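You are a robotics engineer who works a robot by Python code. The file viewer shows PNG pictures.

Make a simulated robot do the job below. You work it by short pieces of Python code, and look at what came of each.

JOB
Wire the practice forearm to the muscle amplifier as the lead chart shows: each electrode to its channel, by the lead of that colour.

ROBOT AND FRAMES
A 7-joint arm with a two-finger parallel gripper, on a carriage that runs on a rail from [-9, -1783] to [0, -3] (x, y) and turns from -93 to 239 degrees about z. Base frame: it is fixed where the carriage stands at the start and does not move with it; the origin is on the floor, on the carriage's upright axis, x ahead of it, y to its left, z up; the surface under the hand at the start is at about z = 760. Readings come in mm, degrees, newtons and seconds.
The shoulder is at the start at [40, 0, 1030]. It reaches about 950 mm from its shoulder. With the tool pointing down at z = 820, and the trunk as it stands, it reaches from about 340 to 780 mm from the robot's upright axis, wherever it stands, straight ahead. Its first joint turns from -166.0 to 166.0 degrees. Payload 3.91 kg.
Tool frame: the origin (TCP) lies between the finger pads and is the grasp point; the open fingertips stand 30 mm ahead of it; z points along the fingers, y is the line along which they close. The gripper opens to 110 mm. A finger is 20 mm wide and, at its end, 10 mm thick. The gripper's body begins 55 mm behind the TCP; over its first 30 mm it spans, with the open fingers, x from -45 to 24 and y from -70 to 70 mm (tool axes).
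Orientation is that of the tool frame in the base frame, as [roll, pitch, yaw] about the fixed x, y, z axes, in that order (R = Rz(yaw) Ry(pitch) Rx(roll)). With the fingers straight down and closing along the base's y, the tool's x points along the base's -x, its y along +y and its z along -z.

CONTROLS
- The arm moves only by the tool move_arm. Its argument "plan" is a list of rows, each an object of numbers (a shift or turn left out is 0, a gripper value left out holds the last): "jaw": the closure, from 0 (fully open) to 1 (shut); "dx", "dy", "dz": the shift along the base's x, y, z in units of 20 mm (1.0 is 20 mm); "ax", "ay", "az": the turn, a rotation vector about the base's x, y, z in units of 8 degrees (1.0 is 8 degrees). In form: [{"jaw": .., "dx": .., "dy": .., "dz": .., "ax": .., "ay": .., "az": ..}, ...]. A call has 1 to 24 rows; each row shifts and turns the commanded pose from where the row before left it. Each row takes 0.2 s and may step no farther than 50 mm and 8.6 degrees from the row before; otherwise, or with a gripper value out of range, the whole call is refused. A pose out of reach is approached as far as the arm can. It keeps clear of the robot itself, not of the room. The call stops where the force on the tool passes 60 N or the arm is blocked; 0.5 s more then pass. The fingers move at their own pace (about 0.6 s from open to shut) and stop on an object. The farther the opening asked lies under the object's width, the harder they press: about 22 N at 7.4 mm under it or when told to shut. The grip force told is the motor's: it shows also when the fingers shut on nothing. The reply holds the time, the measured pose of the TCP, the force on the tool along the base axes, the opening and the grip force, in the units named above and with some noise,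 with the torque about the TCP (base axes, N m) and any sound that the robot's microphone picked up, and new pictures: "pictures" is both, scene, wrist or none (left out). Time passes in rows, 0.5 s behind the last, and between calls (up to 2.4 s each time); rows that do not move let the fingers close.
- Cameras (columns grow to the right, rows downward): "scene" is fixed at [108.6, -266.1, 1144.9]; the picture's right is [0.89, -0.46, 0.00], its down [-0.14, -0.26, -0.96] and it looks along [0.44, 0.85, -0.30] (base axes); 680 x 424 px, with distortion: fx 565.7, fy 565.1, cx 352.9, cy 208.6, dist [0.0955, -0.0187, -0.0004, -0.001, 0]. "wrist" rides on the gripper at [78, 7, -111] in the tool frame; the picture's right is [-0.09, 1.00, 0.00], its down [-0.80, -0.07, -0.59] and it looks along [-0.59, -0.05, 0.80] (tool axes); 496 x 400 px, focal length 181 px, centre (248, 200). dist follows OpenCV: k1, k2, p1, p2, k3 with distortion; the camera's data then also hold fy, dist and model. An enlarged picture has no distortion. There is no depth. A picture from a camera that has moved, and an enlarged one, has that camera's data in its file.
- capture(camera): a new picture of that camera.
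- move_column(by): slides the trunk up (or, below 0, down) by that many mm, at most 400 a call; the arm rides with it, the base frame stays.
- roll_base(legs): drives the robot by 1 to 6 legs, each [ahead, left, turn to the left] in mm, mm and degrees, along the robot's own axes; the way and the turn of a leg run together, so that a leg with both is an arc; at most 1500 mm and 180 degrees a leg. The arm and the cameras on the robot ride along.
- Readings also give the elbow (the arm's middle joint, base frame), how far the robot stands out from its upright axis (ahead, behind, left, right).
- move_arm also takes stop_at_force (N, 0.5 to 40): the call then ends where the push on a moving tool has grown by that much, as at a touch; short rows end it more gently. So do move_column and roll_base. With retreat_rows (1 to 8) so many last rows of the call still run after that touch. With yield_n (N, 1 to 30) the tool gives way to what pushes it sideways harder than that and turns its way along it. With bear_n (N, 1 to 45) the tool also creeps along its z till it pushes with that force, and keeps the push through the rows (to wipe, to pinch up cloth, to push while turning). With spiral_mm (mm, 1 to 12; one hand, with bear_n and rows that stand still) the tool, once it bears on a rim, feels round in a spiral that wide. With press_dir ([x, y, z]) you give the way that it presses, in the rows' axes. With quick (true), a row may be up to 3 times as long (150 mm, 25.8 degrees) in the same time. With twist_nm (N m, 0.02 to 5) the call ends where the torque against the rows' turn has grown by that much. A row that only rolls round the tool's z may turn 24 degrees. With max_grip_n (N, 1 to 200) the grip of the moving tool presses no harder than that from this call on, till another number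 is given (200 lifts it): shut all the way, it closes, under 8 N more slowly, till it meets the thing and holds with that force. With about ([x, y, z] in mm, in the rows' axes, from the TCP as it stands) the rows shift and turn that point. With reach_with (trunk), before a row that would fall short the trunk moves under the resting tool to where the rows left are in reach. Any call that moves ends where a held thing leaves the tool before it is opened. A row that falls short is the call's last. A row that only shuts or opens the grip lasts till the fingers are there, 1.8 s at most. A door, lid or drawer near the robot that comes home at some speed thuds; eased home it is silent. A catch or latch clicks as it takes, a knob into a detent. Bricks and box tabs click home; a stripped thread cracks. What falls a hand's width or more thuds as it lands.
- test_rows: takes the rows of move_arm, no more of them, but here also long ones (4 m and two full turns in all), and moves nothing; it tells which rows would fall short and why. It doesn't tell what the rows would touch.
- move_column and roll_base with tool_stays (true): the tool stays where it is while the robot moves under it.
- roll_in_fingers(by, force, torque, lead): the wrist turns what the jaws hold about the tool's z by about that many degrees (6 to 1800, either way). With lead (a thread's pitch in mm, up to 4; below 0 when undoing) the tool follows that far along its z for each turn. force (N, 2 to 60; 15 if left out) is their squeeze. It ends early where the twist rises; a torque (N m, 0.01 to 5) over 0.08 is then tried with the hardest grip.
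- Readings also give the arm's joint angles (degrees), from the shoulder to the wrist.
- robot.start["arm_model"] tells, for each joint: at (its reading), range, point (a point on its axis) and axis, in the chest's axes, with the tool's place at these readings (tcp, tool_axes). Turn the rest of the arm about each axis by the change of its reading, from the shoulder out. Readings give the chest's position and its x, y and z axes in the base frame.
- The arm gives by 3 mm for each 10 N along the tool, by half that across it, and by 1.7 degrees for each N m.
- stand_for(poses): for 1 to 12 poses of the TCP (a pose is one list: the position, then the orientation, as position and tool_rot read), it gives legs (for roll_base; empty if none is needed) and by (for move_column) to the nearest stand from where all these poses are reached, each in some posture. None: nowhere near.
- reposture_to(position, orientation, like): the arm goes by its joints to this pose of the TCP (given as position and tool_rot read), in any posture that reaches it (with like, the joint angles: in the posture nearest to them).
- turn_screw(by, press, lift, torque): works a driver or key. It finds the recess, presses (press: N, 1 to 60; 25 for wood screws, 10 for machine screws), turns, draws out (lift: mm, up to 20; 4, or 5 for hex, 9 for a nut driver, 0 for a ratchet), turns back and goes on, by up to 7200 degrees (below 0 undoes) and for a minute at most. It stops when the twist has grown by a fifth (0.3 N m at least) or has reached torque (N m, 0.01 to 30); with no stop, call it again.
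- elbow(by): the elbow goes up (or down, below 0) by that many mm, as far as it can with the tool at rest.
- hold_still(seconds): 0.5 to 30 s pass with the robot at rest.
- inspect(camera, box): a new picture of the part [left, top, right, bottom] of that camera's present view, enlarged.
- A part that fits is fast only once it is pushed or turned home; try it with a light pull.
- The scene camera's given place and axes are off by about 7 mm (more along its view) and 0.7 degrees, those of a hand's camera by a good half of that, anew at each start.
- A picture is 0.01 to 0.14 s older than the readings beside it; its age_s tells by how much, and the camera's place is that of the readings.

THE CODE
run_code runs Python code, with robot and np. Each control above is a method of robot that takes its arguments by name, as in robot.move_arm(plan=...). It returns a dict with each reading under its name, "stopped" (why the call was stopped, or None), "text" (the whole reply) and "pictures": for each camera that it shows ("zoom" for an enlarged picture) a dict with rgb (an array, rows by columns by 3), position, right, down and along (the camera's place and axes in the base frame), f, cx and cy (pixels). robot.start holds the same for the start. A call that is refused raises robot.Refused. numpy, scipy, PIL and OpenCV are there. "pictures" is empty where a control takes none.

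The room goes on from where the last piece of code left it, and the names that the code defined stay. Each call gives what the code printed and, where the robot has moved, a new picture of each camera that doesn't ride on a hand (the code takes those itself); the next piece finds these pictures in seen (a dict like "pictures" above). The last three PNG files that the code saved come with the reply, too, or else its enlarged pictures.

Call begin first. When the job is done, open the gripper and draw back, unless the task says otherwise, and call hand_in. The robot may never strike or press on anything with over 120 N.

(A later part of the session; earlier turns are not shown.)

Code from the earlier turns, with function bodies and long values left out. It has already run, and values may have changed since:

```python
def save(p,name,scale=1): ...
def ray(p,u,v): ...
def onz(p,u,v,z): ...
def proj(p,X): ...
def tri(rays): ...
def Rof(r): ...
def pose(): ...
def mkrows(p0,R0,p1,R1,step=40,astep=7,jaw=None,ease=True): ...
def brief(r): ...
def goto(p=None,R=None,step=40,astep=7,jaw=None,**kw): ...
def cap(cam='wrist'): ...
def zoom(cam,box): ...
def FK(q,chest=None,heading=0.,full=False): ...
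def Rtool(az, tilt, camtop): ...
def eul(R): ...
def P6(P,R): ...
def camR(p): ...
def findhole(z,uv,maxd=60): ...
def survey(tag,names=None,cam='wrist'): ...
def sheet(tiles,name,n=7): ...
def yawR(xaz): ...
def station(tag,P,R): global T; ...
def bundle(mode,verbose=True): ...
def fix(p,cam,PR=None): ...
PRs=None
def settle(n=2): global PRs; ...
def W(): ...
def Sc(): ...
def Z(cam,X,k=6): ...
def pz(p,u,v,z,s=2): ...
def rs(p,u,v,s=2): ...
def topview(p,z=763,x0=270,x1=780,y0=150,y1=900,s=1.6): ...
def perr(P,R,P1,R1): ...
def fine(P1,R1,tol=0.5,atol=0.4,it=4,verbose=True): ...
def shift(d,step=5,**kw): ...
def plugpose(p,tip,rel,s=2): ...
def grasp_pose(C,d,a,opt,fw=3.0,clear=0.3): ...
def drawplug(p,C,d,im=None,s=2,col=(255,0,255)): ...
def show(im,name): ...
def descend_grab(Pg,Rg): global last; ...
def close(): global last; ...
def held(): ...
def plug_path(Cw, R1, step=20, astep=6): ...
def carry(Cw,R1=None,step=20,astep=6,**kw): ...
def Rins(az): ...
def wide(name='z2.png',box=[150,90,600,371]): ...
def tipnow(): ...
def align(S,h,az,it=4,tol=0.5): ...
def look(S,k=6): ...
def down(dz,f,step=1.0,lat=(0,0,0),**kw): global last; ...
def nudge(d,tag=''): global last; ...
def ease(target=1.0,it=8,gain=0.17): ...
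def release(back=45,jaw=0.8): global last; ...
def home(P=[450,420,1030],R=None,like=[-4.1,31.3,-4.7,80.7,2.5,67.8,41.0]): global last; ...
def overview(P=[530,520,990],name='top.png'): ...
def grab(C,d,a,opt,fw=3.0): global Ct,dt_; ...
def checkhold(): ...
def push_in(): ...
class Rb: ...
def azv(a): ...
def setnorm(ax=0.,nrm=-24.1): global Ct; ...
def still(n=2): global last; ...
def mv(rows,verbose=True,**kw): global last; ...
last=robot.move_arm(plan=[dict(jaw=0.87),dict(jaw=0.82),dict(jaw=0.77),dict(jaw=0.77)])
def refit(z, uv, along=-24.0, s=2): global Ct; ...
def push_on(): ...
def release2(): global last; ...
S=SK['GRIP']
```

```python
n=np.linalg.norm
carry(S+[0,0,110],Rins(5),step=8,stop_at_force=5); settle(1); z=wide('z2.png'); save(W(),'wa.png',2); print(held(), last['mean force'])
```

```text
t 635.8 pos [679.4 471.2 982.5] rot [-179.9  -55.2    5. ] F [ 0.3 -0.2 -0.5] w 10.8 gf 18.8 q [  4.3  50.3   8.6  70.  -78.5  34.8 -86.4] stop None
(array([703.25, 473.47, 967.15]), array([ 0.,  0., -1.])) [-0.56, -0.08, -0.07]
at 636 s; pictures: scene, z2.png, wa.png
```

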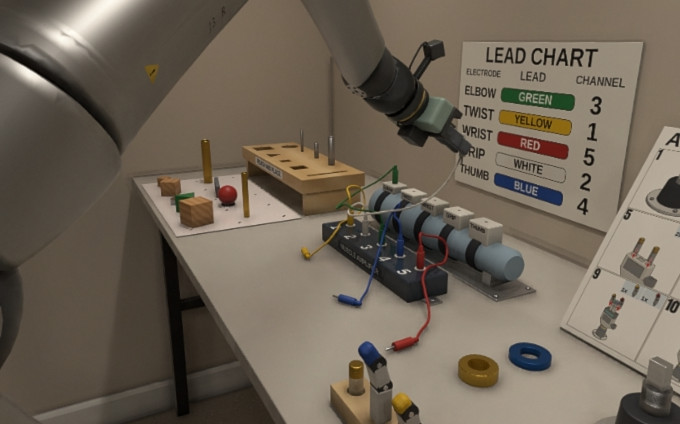

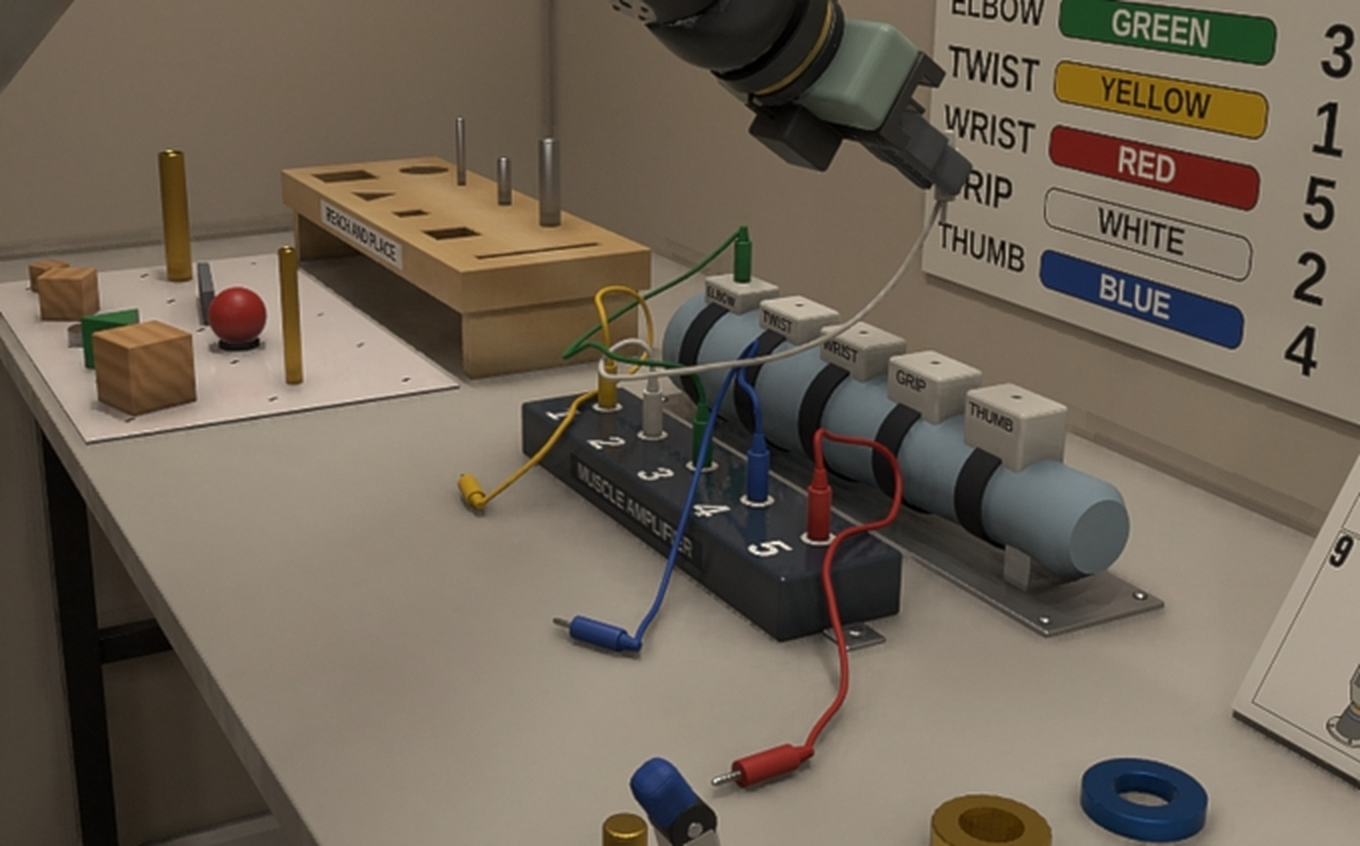

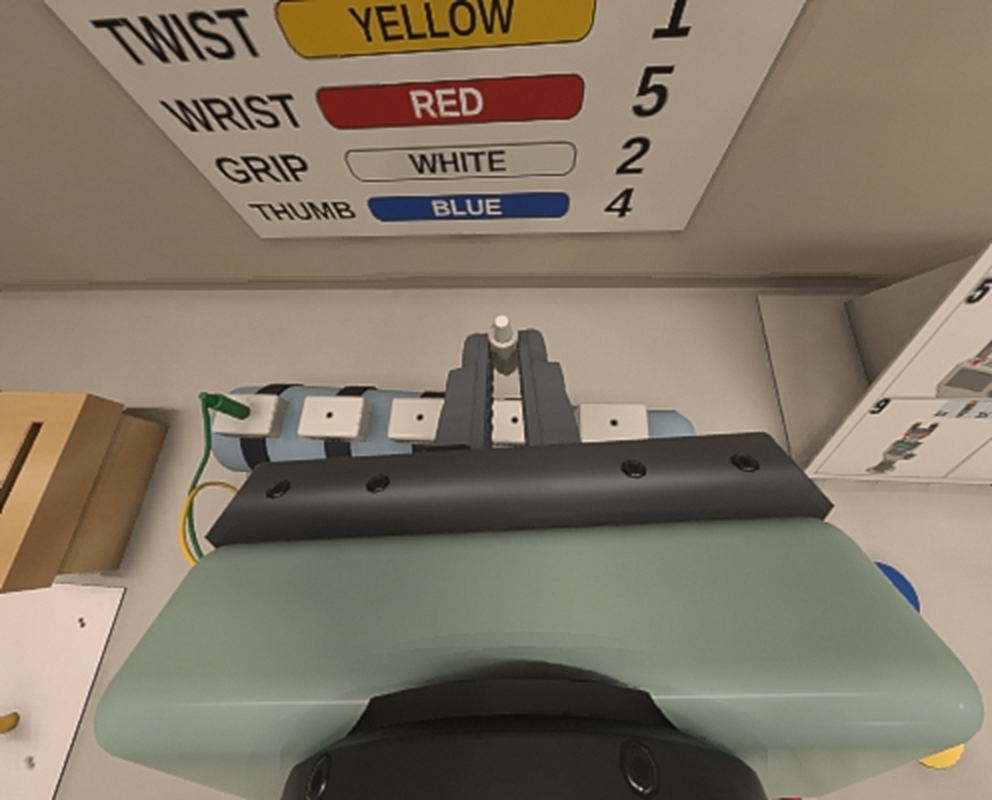

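```python
carry(S+[0,0,60],Rins(5),step=5,stop_at_force=4); settle(1); print(held(), last['mean force']); look(S)
```

```text
t 638.8 pos [679.5 472.9 932.4] rot [-179.7  -55.     4.7] F [-0.3 -0.1  0.3] w 10.8 gf 19.7 q [  2.5  54.    5.2  70.9 -82.9  32.4 -78.6] stop None
(array([703.51, 475.  , 917.47]), array([-0.,  0., -1.])) [-0.13, -0.08, 0.23]
at 639 s; pictures: scene, z1.png, z2.png
```

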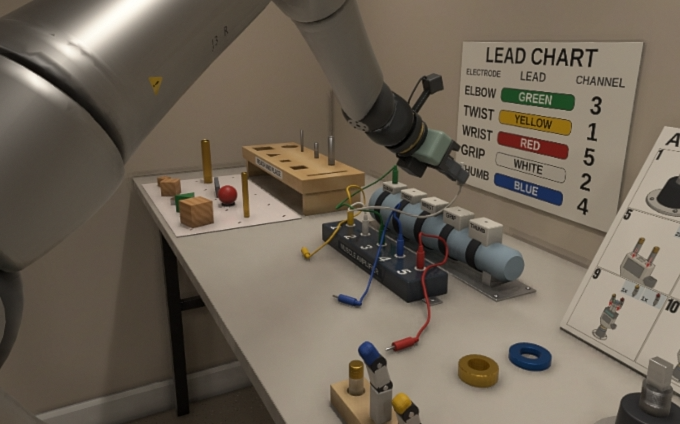

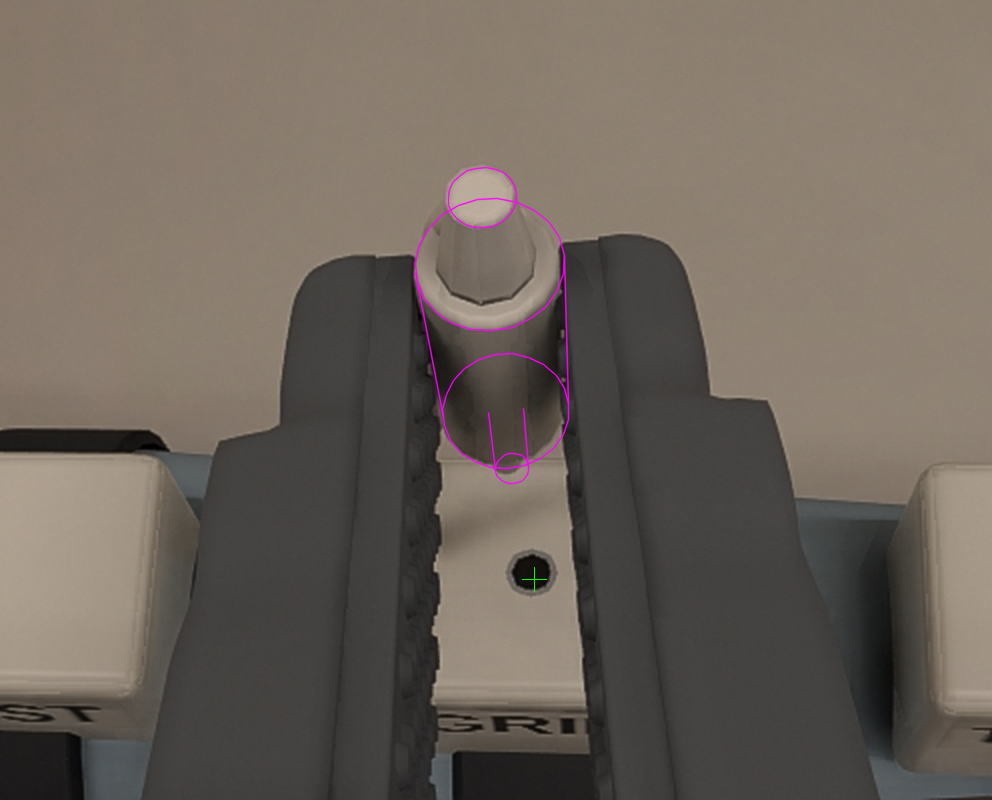

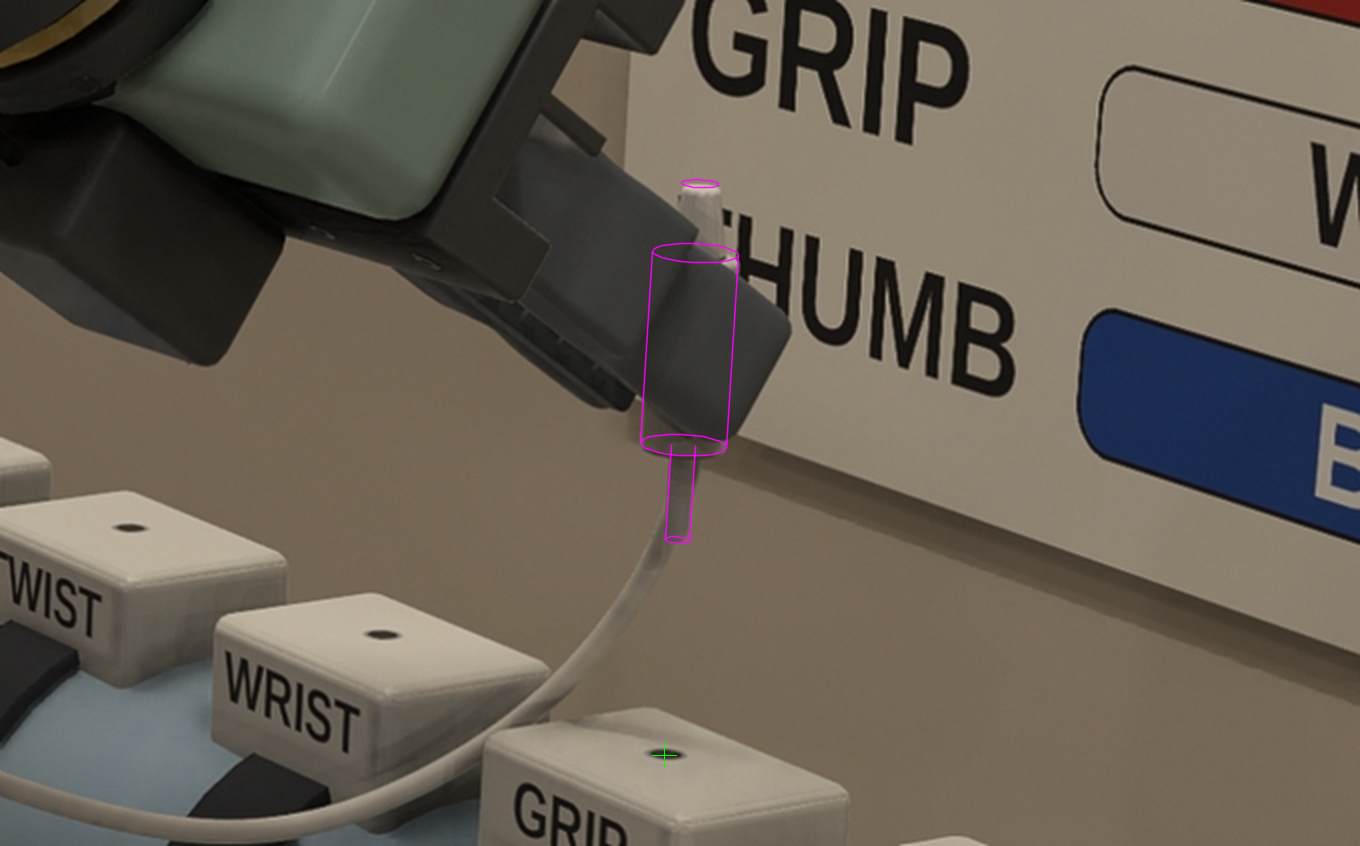

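```python
carry(S+[0,0,40],Rins(5),step=3,stop_at_force=3); settle(1); print(held(), last['mean force']); look(S)
```

```text
t 641.2 pos [678.7 470.8 913.2] rot [-179.6  -54.9    4.7] F [0.8 0.8 1. ] w 10.8 gf 19.4 q [  1.6  55.4   3.8  71.4 -85.2  31.5 -75. ] stop None
(array([702.71, 472.9 , 897.97]), array([-0.,  0., -1.])) [0.18, -0.02, -0.34]
at 642 s; pictures: scene, z1.png, z2.png
```

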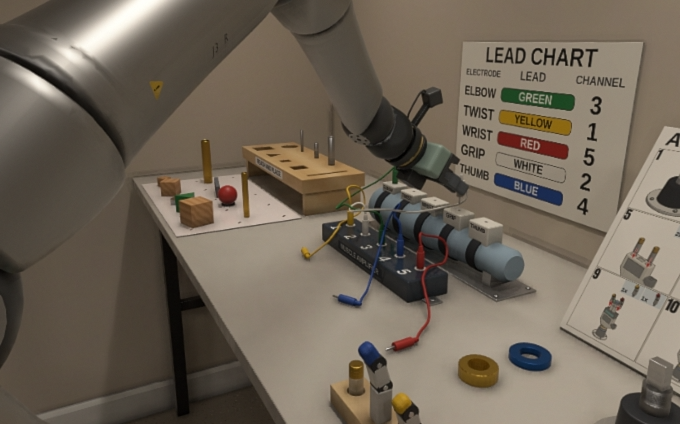

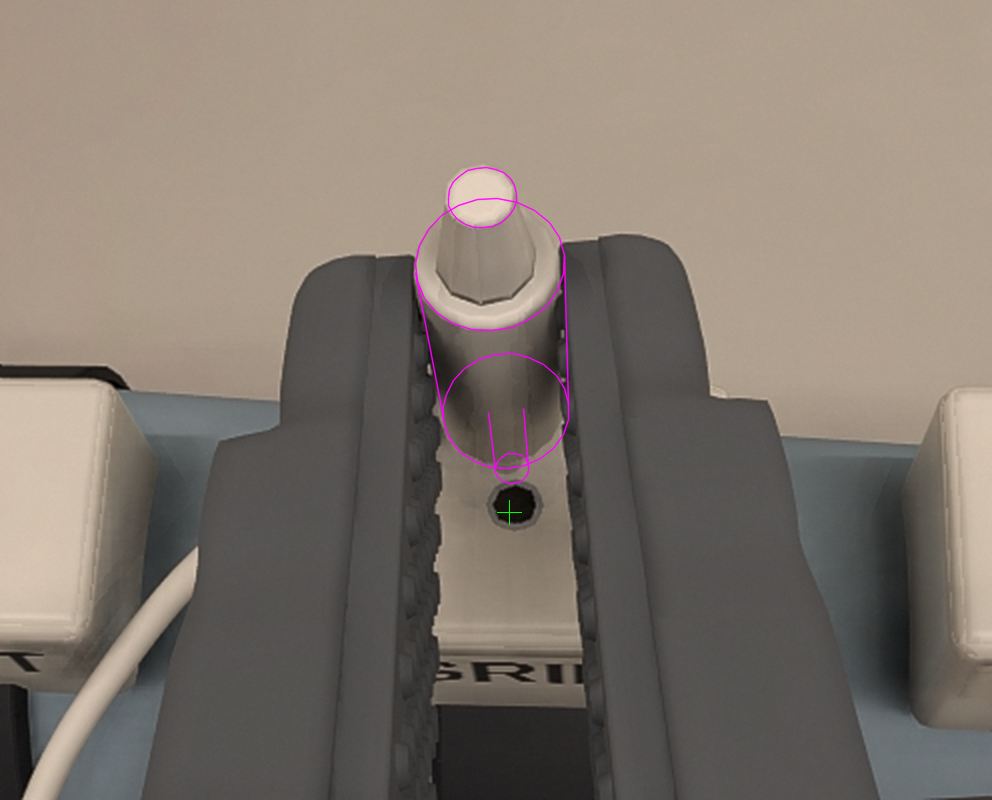

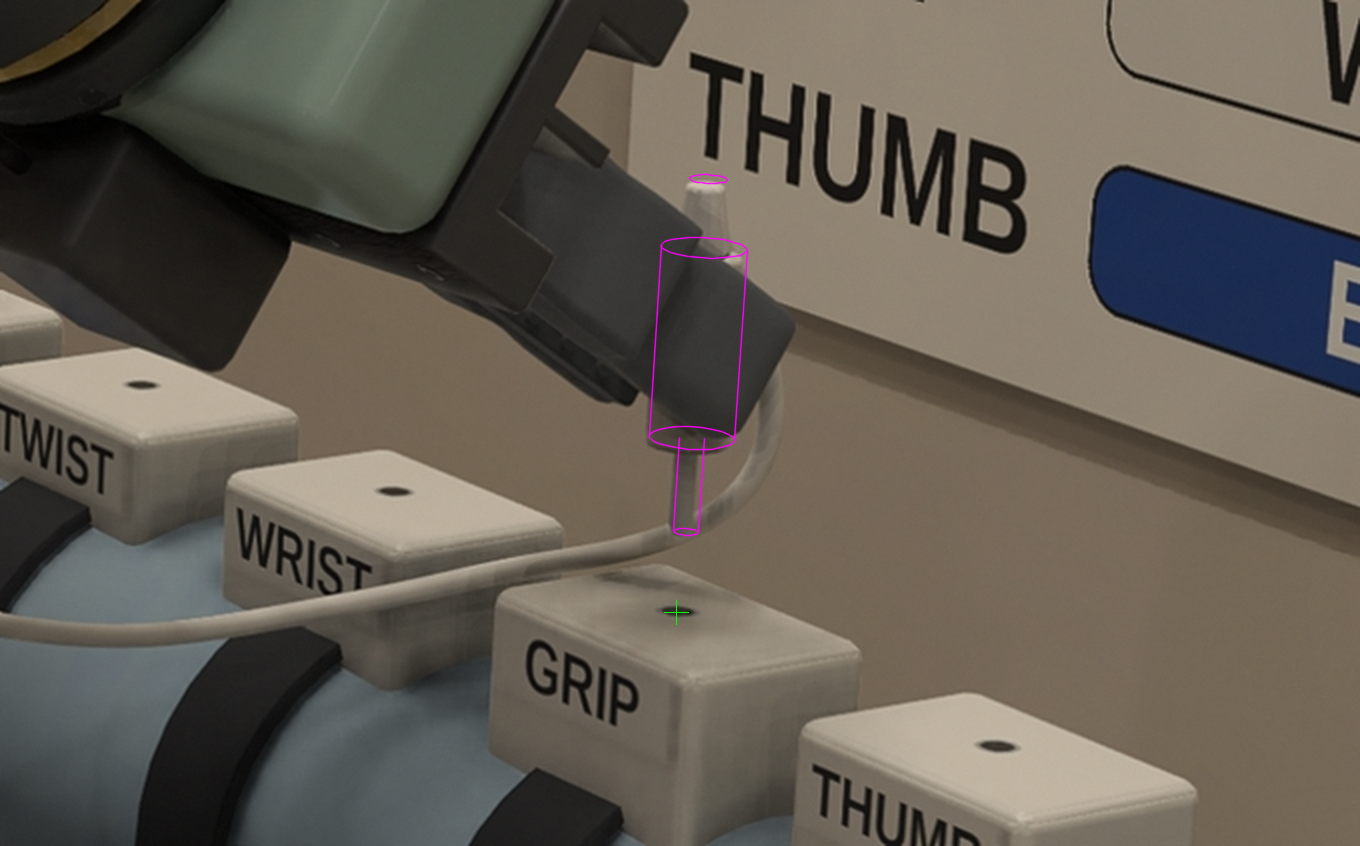

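```python
z=wide('z2.png',[320,160,500,272]); w=fix(zoom('wrist',[150,120,350,281]),'wrist',PRs); save(w,'z1.png',2)
```

```text
at 642 s; pictures: z2.png, z1.png
```

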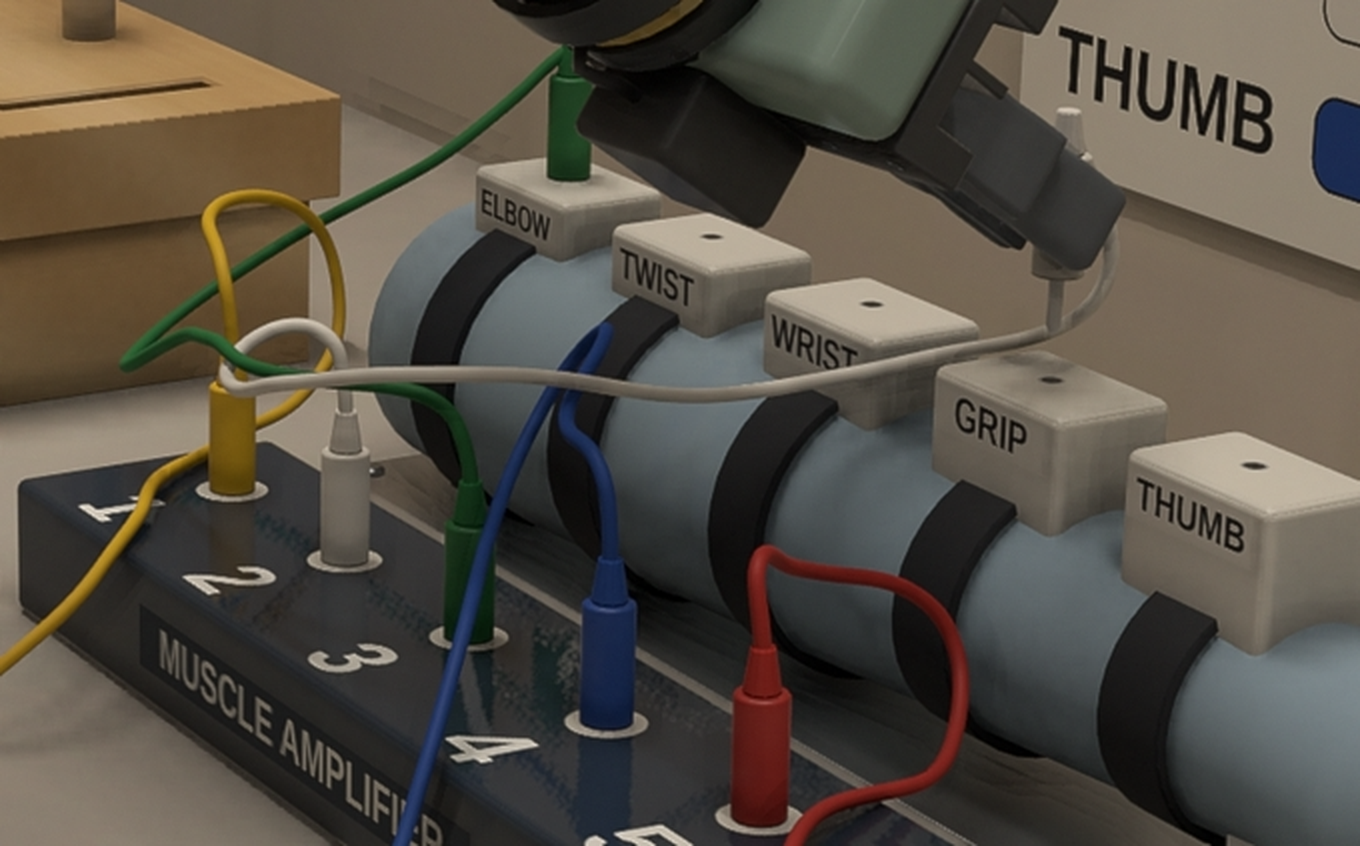

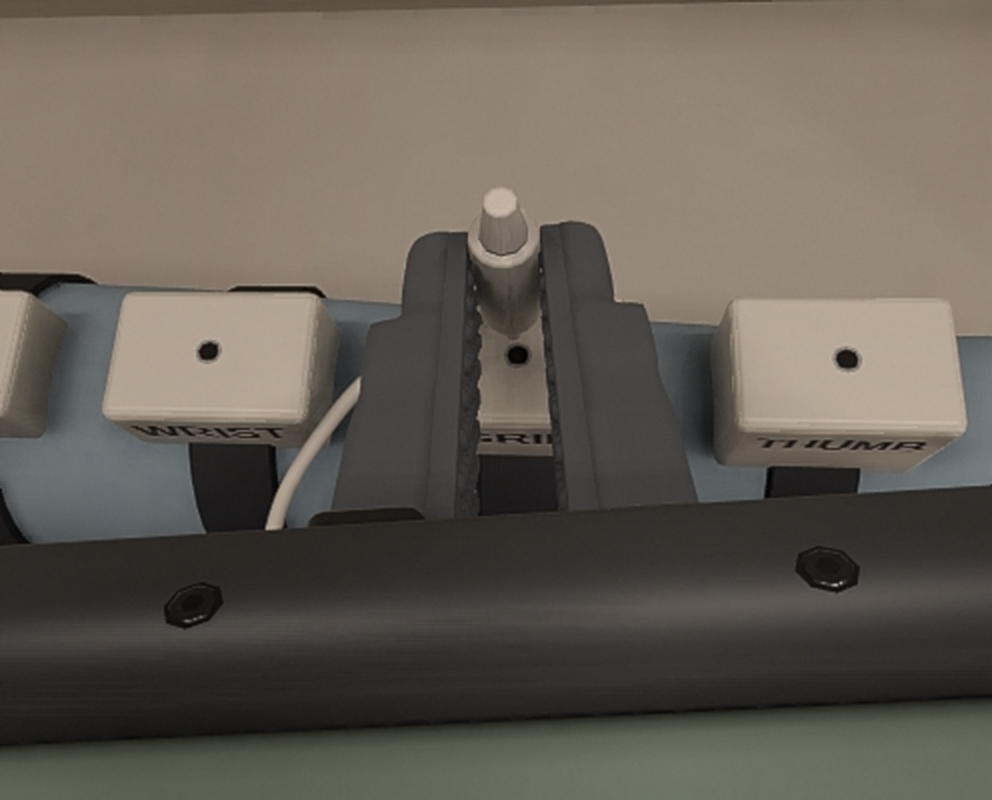

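```python
align(S,4.5,5); look(S)
```

```text
align 2 err [-0.08 -0.24  0.29] lean 0.23 F [ 0.32 -0.07  0.06] q [  1.2  56.3   3.3  71.1 -85.8  31.6 -74.3]
at 645 s; pictures: scene, z1.png, z2.png
```

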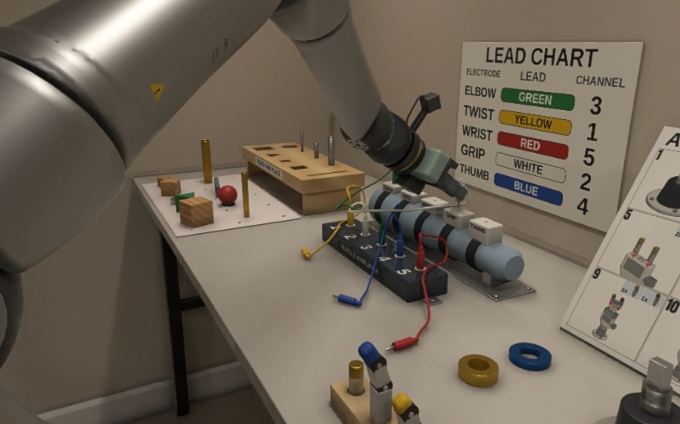

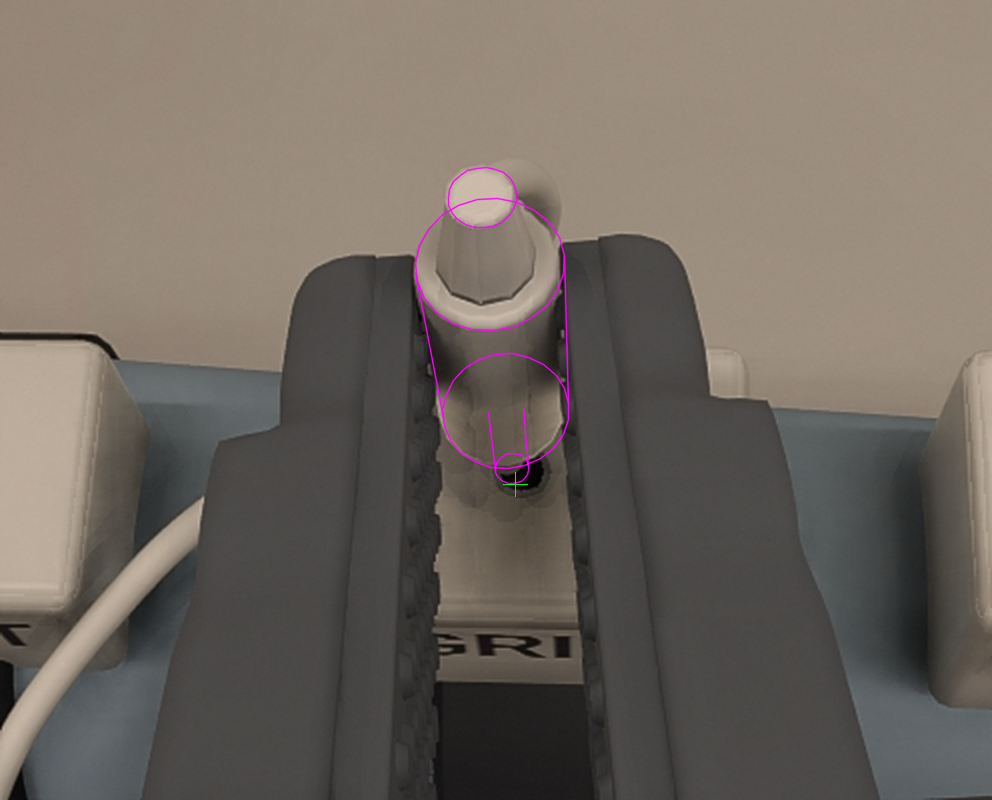

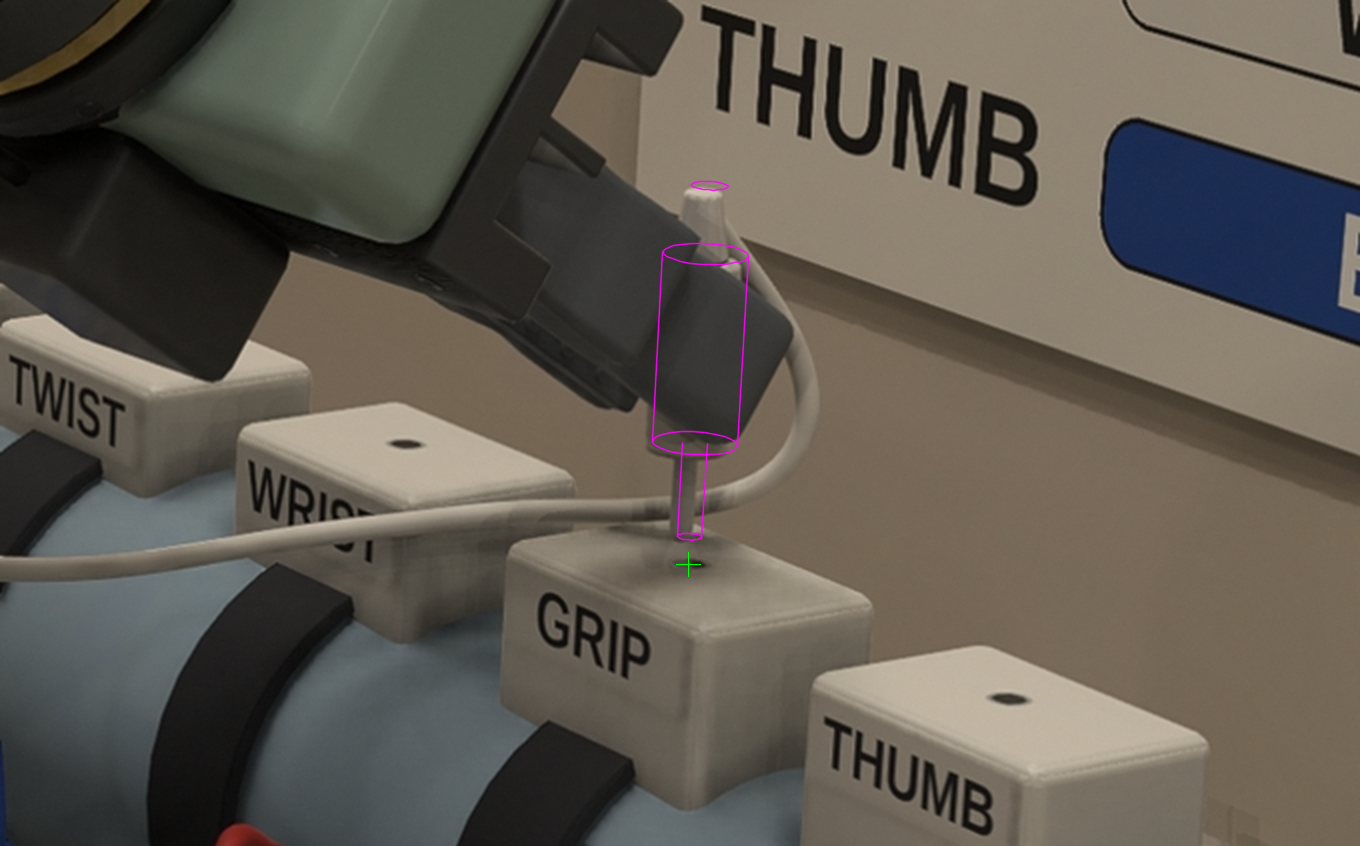

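```python
nudge([0.5,-1.1,-1.0]); down(7,4); look(S)
```

```text
tip-S [ 0.38 -1.26  2.51] F [ 0.22  0.06 -0.12]
down: tip-S [ 0.37  0.3  -3.64] F [-0.3  0.5  2.1] [-0.07  0.07  2.45] T [0.02, -0.07, 0.01] w 10.8 stop  []
at 648 s; pictures: scene, z1.png, z2.png
```

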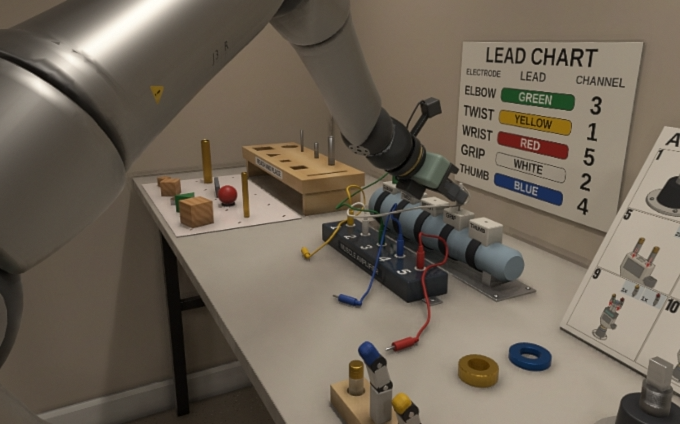

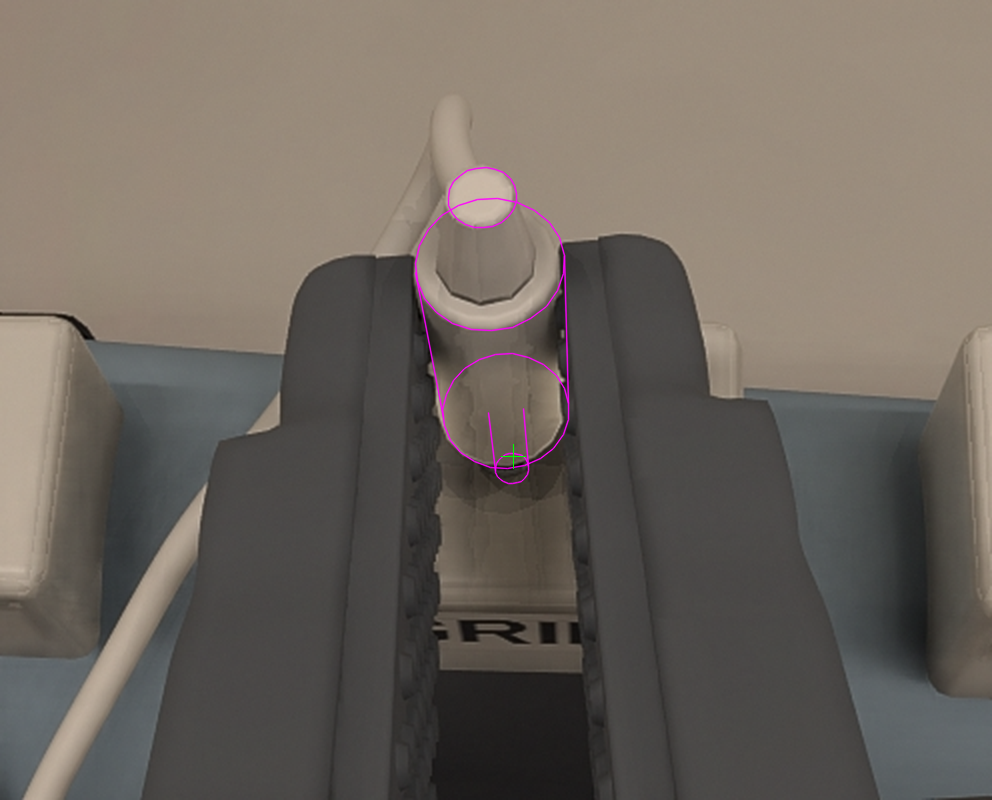

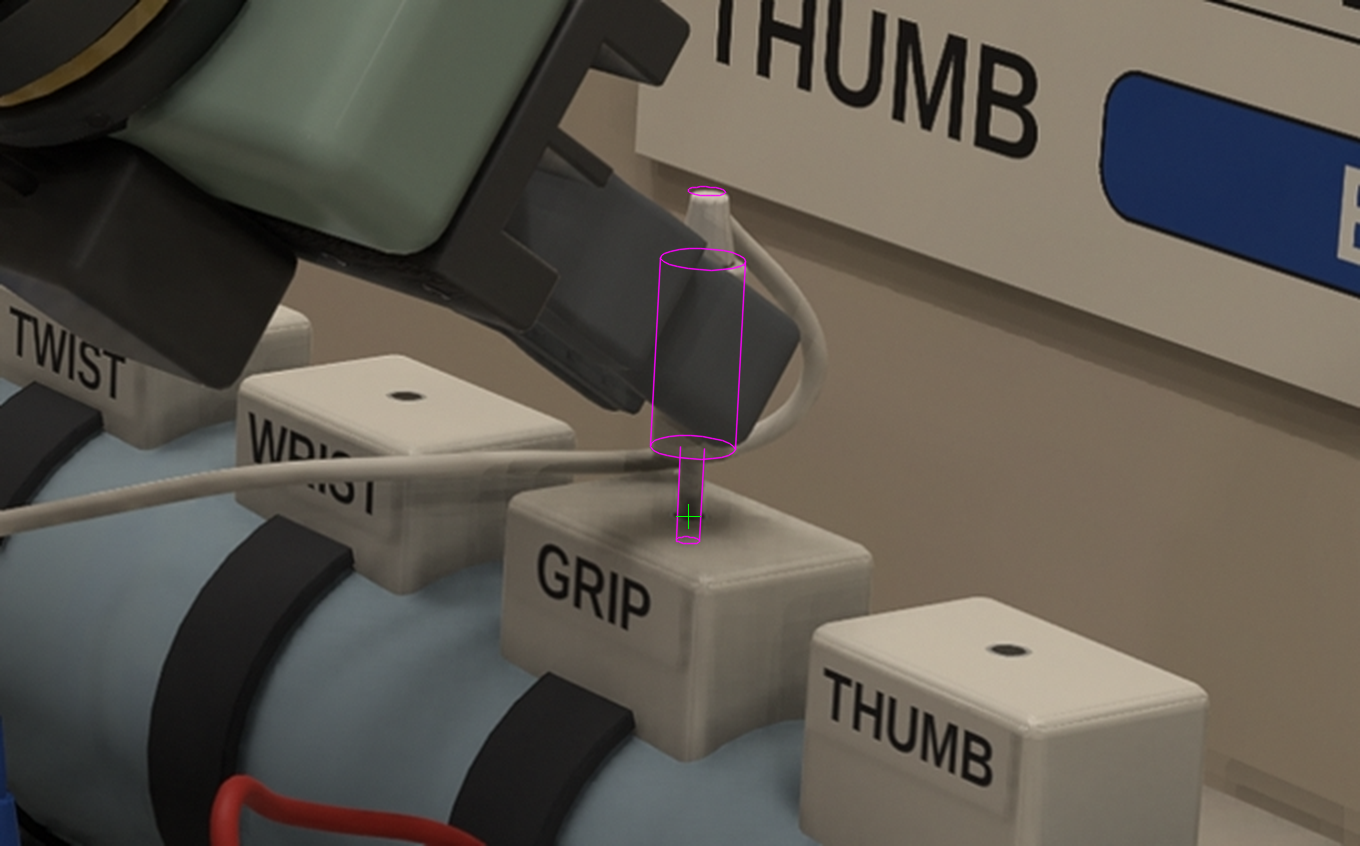

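```python
push_on(); look(S)
```

```text
down: tip-S [ 0.54 -0.76 -6.8 ] F [0.1 0.8 3. ] [0.16 0.52 3.08] T [0.02, -0.08, 0.02] w 10.8 stop  []
down: tip-S [ 0.91 -1.48 -6.86] F [-0.4 -0.1  4.8] [-0.17  0.19  5.48] T [0.02, -0.13, -0.02] w 10.8 stop  []
down: tip-S [-0.72  0.96 -9.02] F [-1.1  0.6  9.1] [-0.74 -0.56  9.06] T [0.04, -0.19, 0.02] w 10.8 stop  []
down: tip-S [  0.1   -0.2  -12.26] F [-0.4  0.3  7.4] [-0.15 -0.12  6.28] T [0.0, -0.19, -0.02] w 10.8 stop  ['heard: snap']
down: tip-S [  0.2   -0.23 -12.39] F [-0.5  0.8 13.3] [-0.55 -0.96 12.82] T [0.01, -0.25, -0.01] w 10.8 stop  []
at 656 s; pictures: scene, z1.png, z2.png
```

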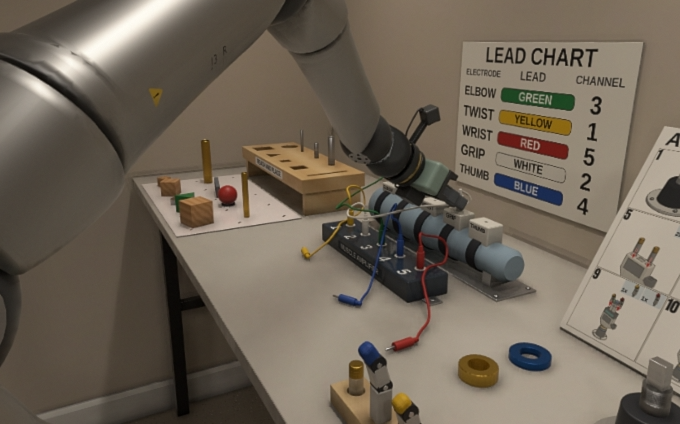

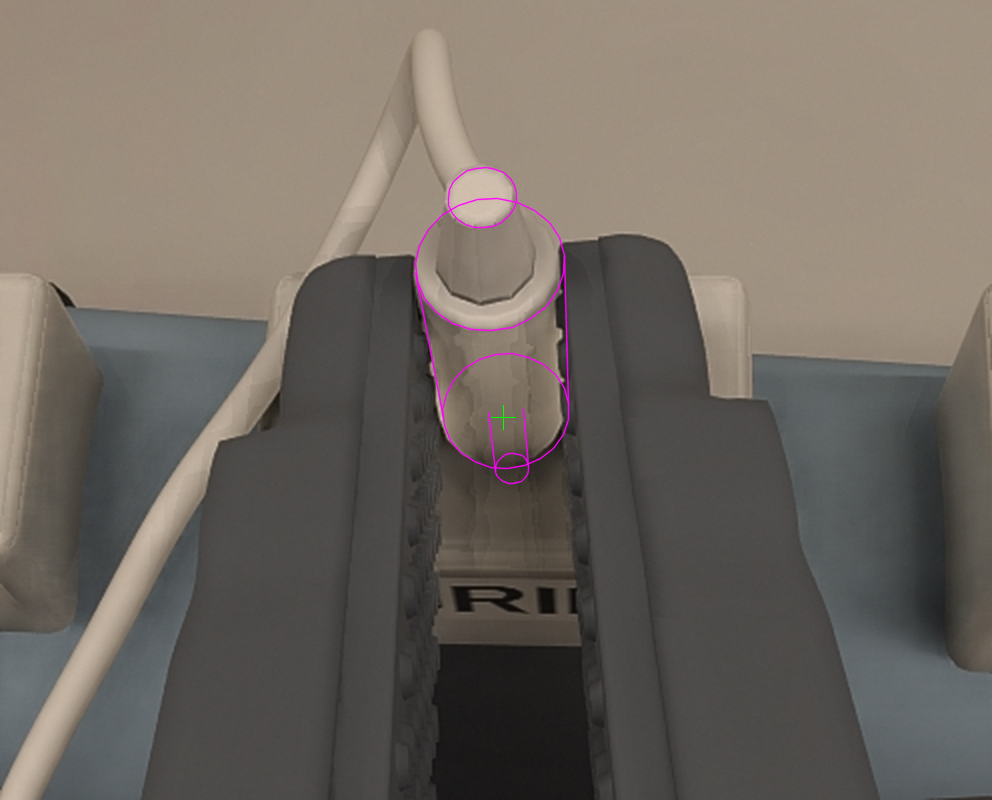

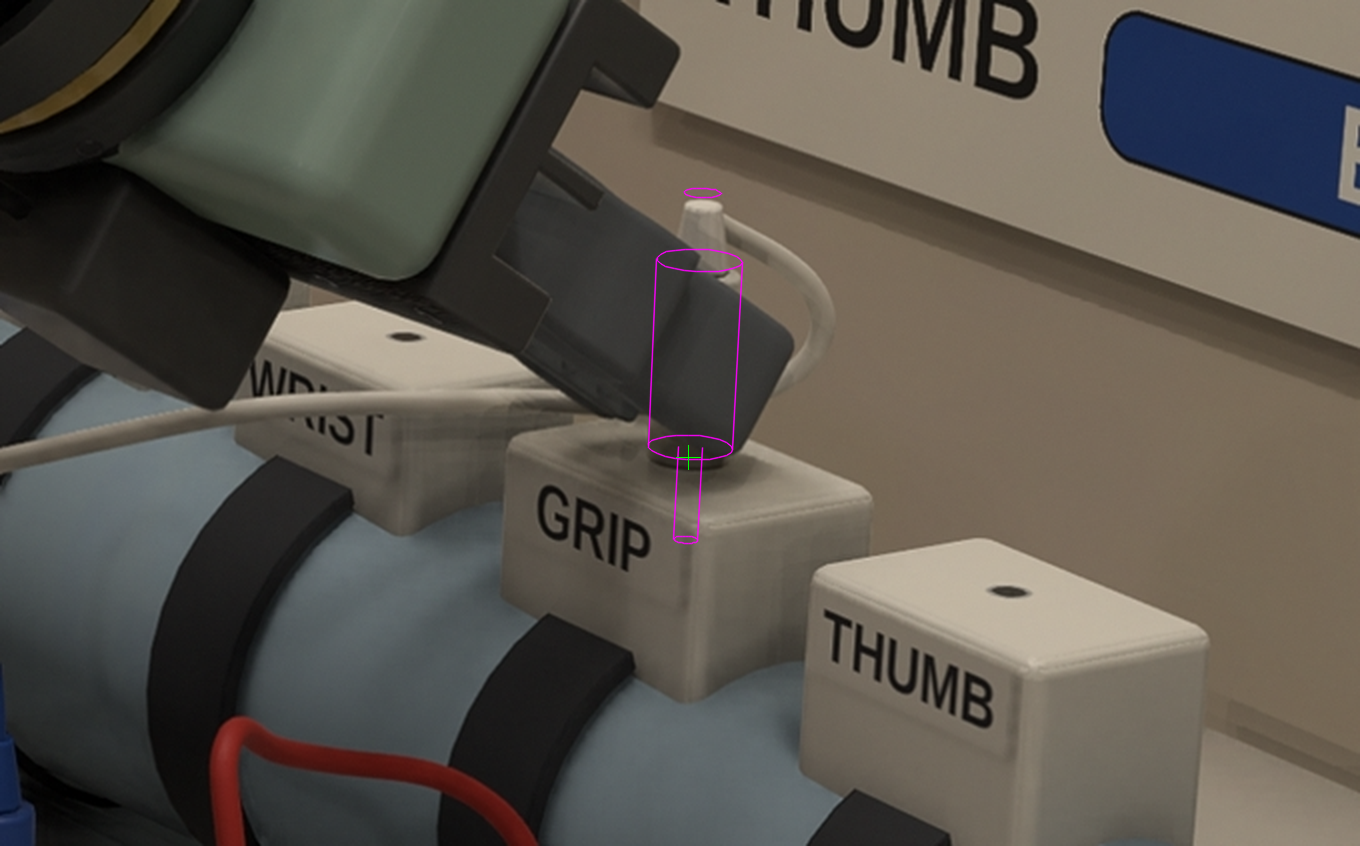

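```python
ease(-2.0); ease(1.0,it=2); release2(); z=Z('scene',S+[0,0,10],6); save(z,'z1.png',2)
shift([-10,0,90],step=8,stop_at_force=5); settle(1); wide()
```

```text
ease tip-S [  0.23  -0.27 -12.33] F [-0.85 -0.33  9.33]
ease tip-S [  0.1   -0.24 -12.36] F [0.07 0.08 4.83]
ease tip-S [  0.17  -0.22 -12.32] F [1.51 1.07 4.32]
ease tip-S [  0.12  -0.31 -12.4 ] F [1.39 1.66 3.13]
ease tip-S [  0.08  -0.3  -12.39] F [0.23 0.68 0.67]
ease tip-S [  0.18  -0.2  -12.29] F [-0.38 -0.15 -2.43]
ease tip-S [  0.18  -0.2  -12.29] F [ 0.05 -0.11 -0.65]
ease tip-S [  0.08  -0.2  -12.29] F [-0.3   0.16 -0.25]
t 667.8 pos [655.2 470.5 906.7] rot [179.5 -55.1   5.4] F [-0.5  0.4 -0.3] w 19.4 gf 0.1 q [ -0.9  53.4   1.5  76.6 -88.2  31.4 -69.1] stop None
t 672.4 pos [646.2 469.7 997.4] rot [179.6 -55.1   5.3] F [0.2 0.5 0.5] w 19.4 gf 0.2 q [  1.8  45.3   7.1  76.8 -78.9  35.6 -83. ] stop None
at 673 s; pictures: scene, wa.png, z1.png, z2.png
```

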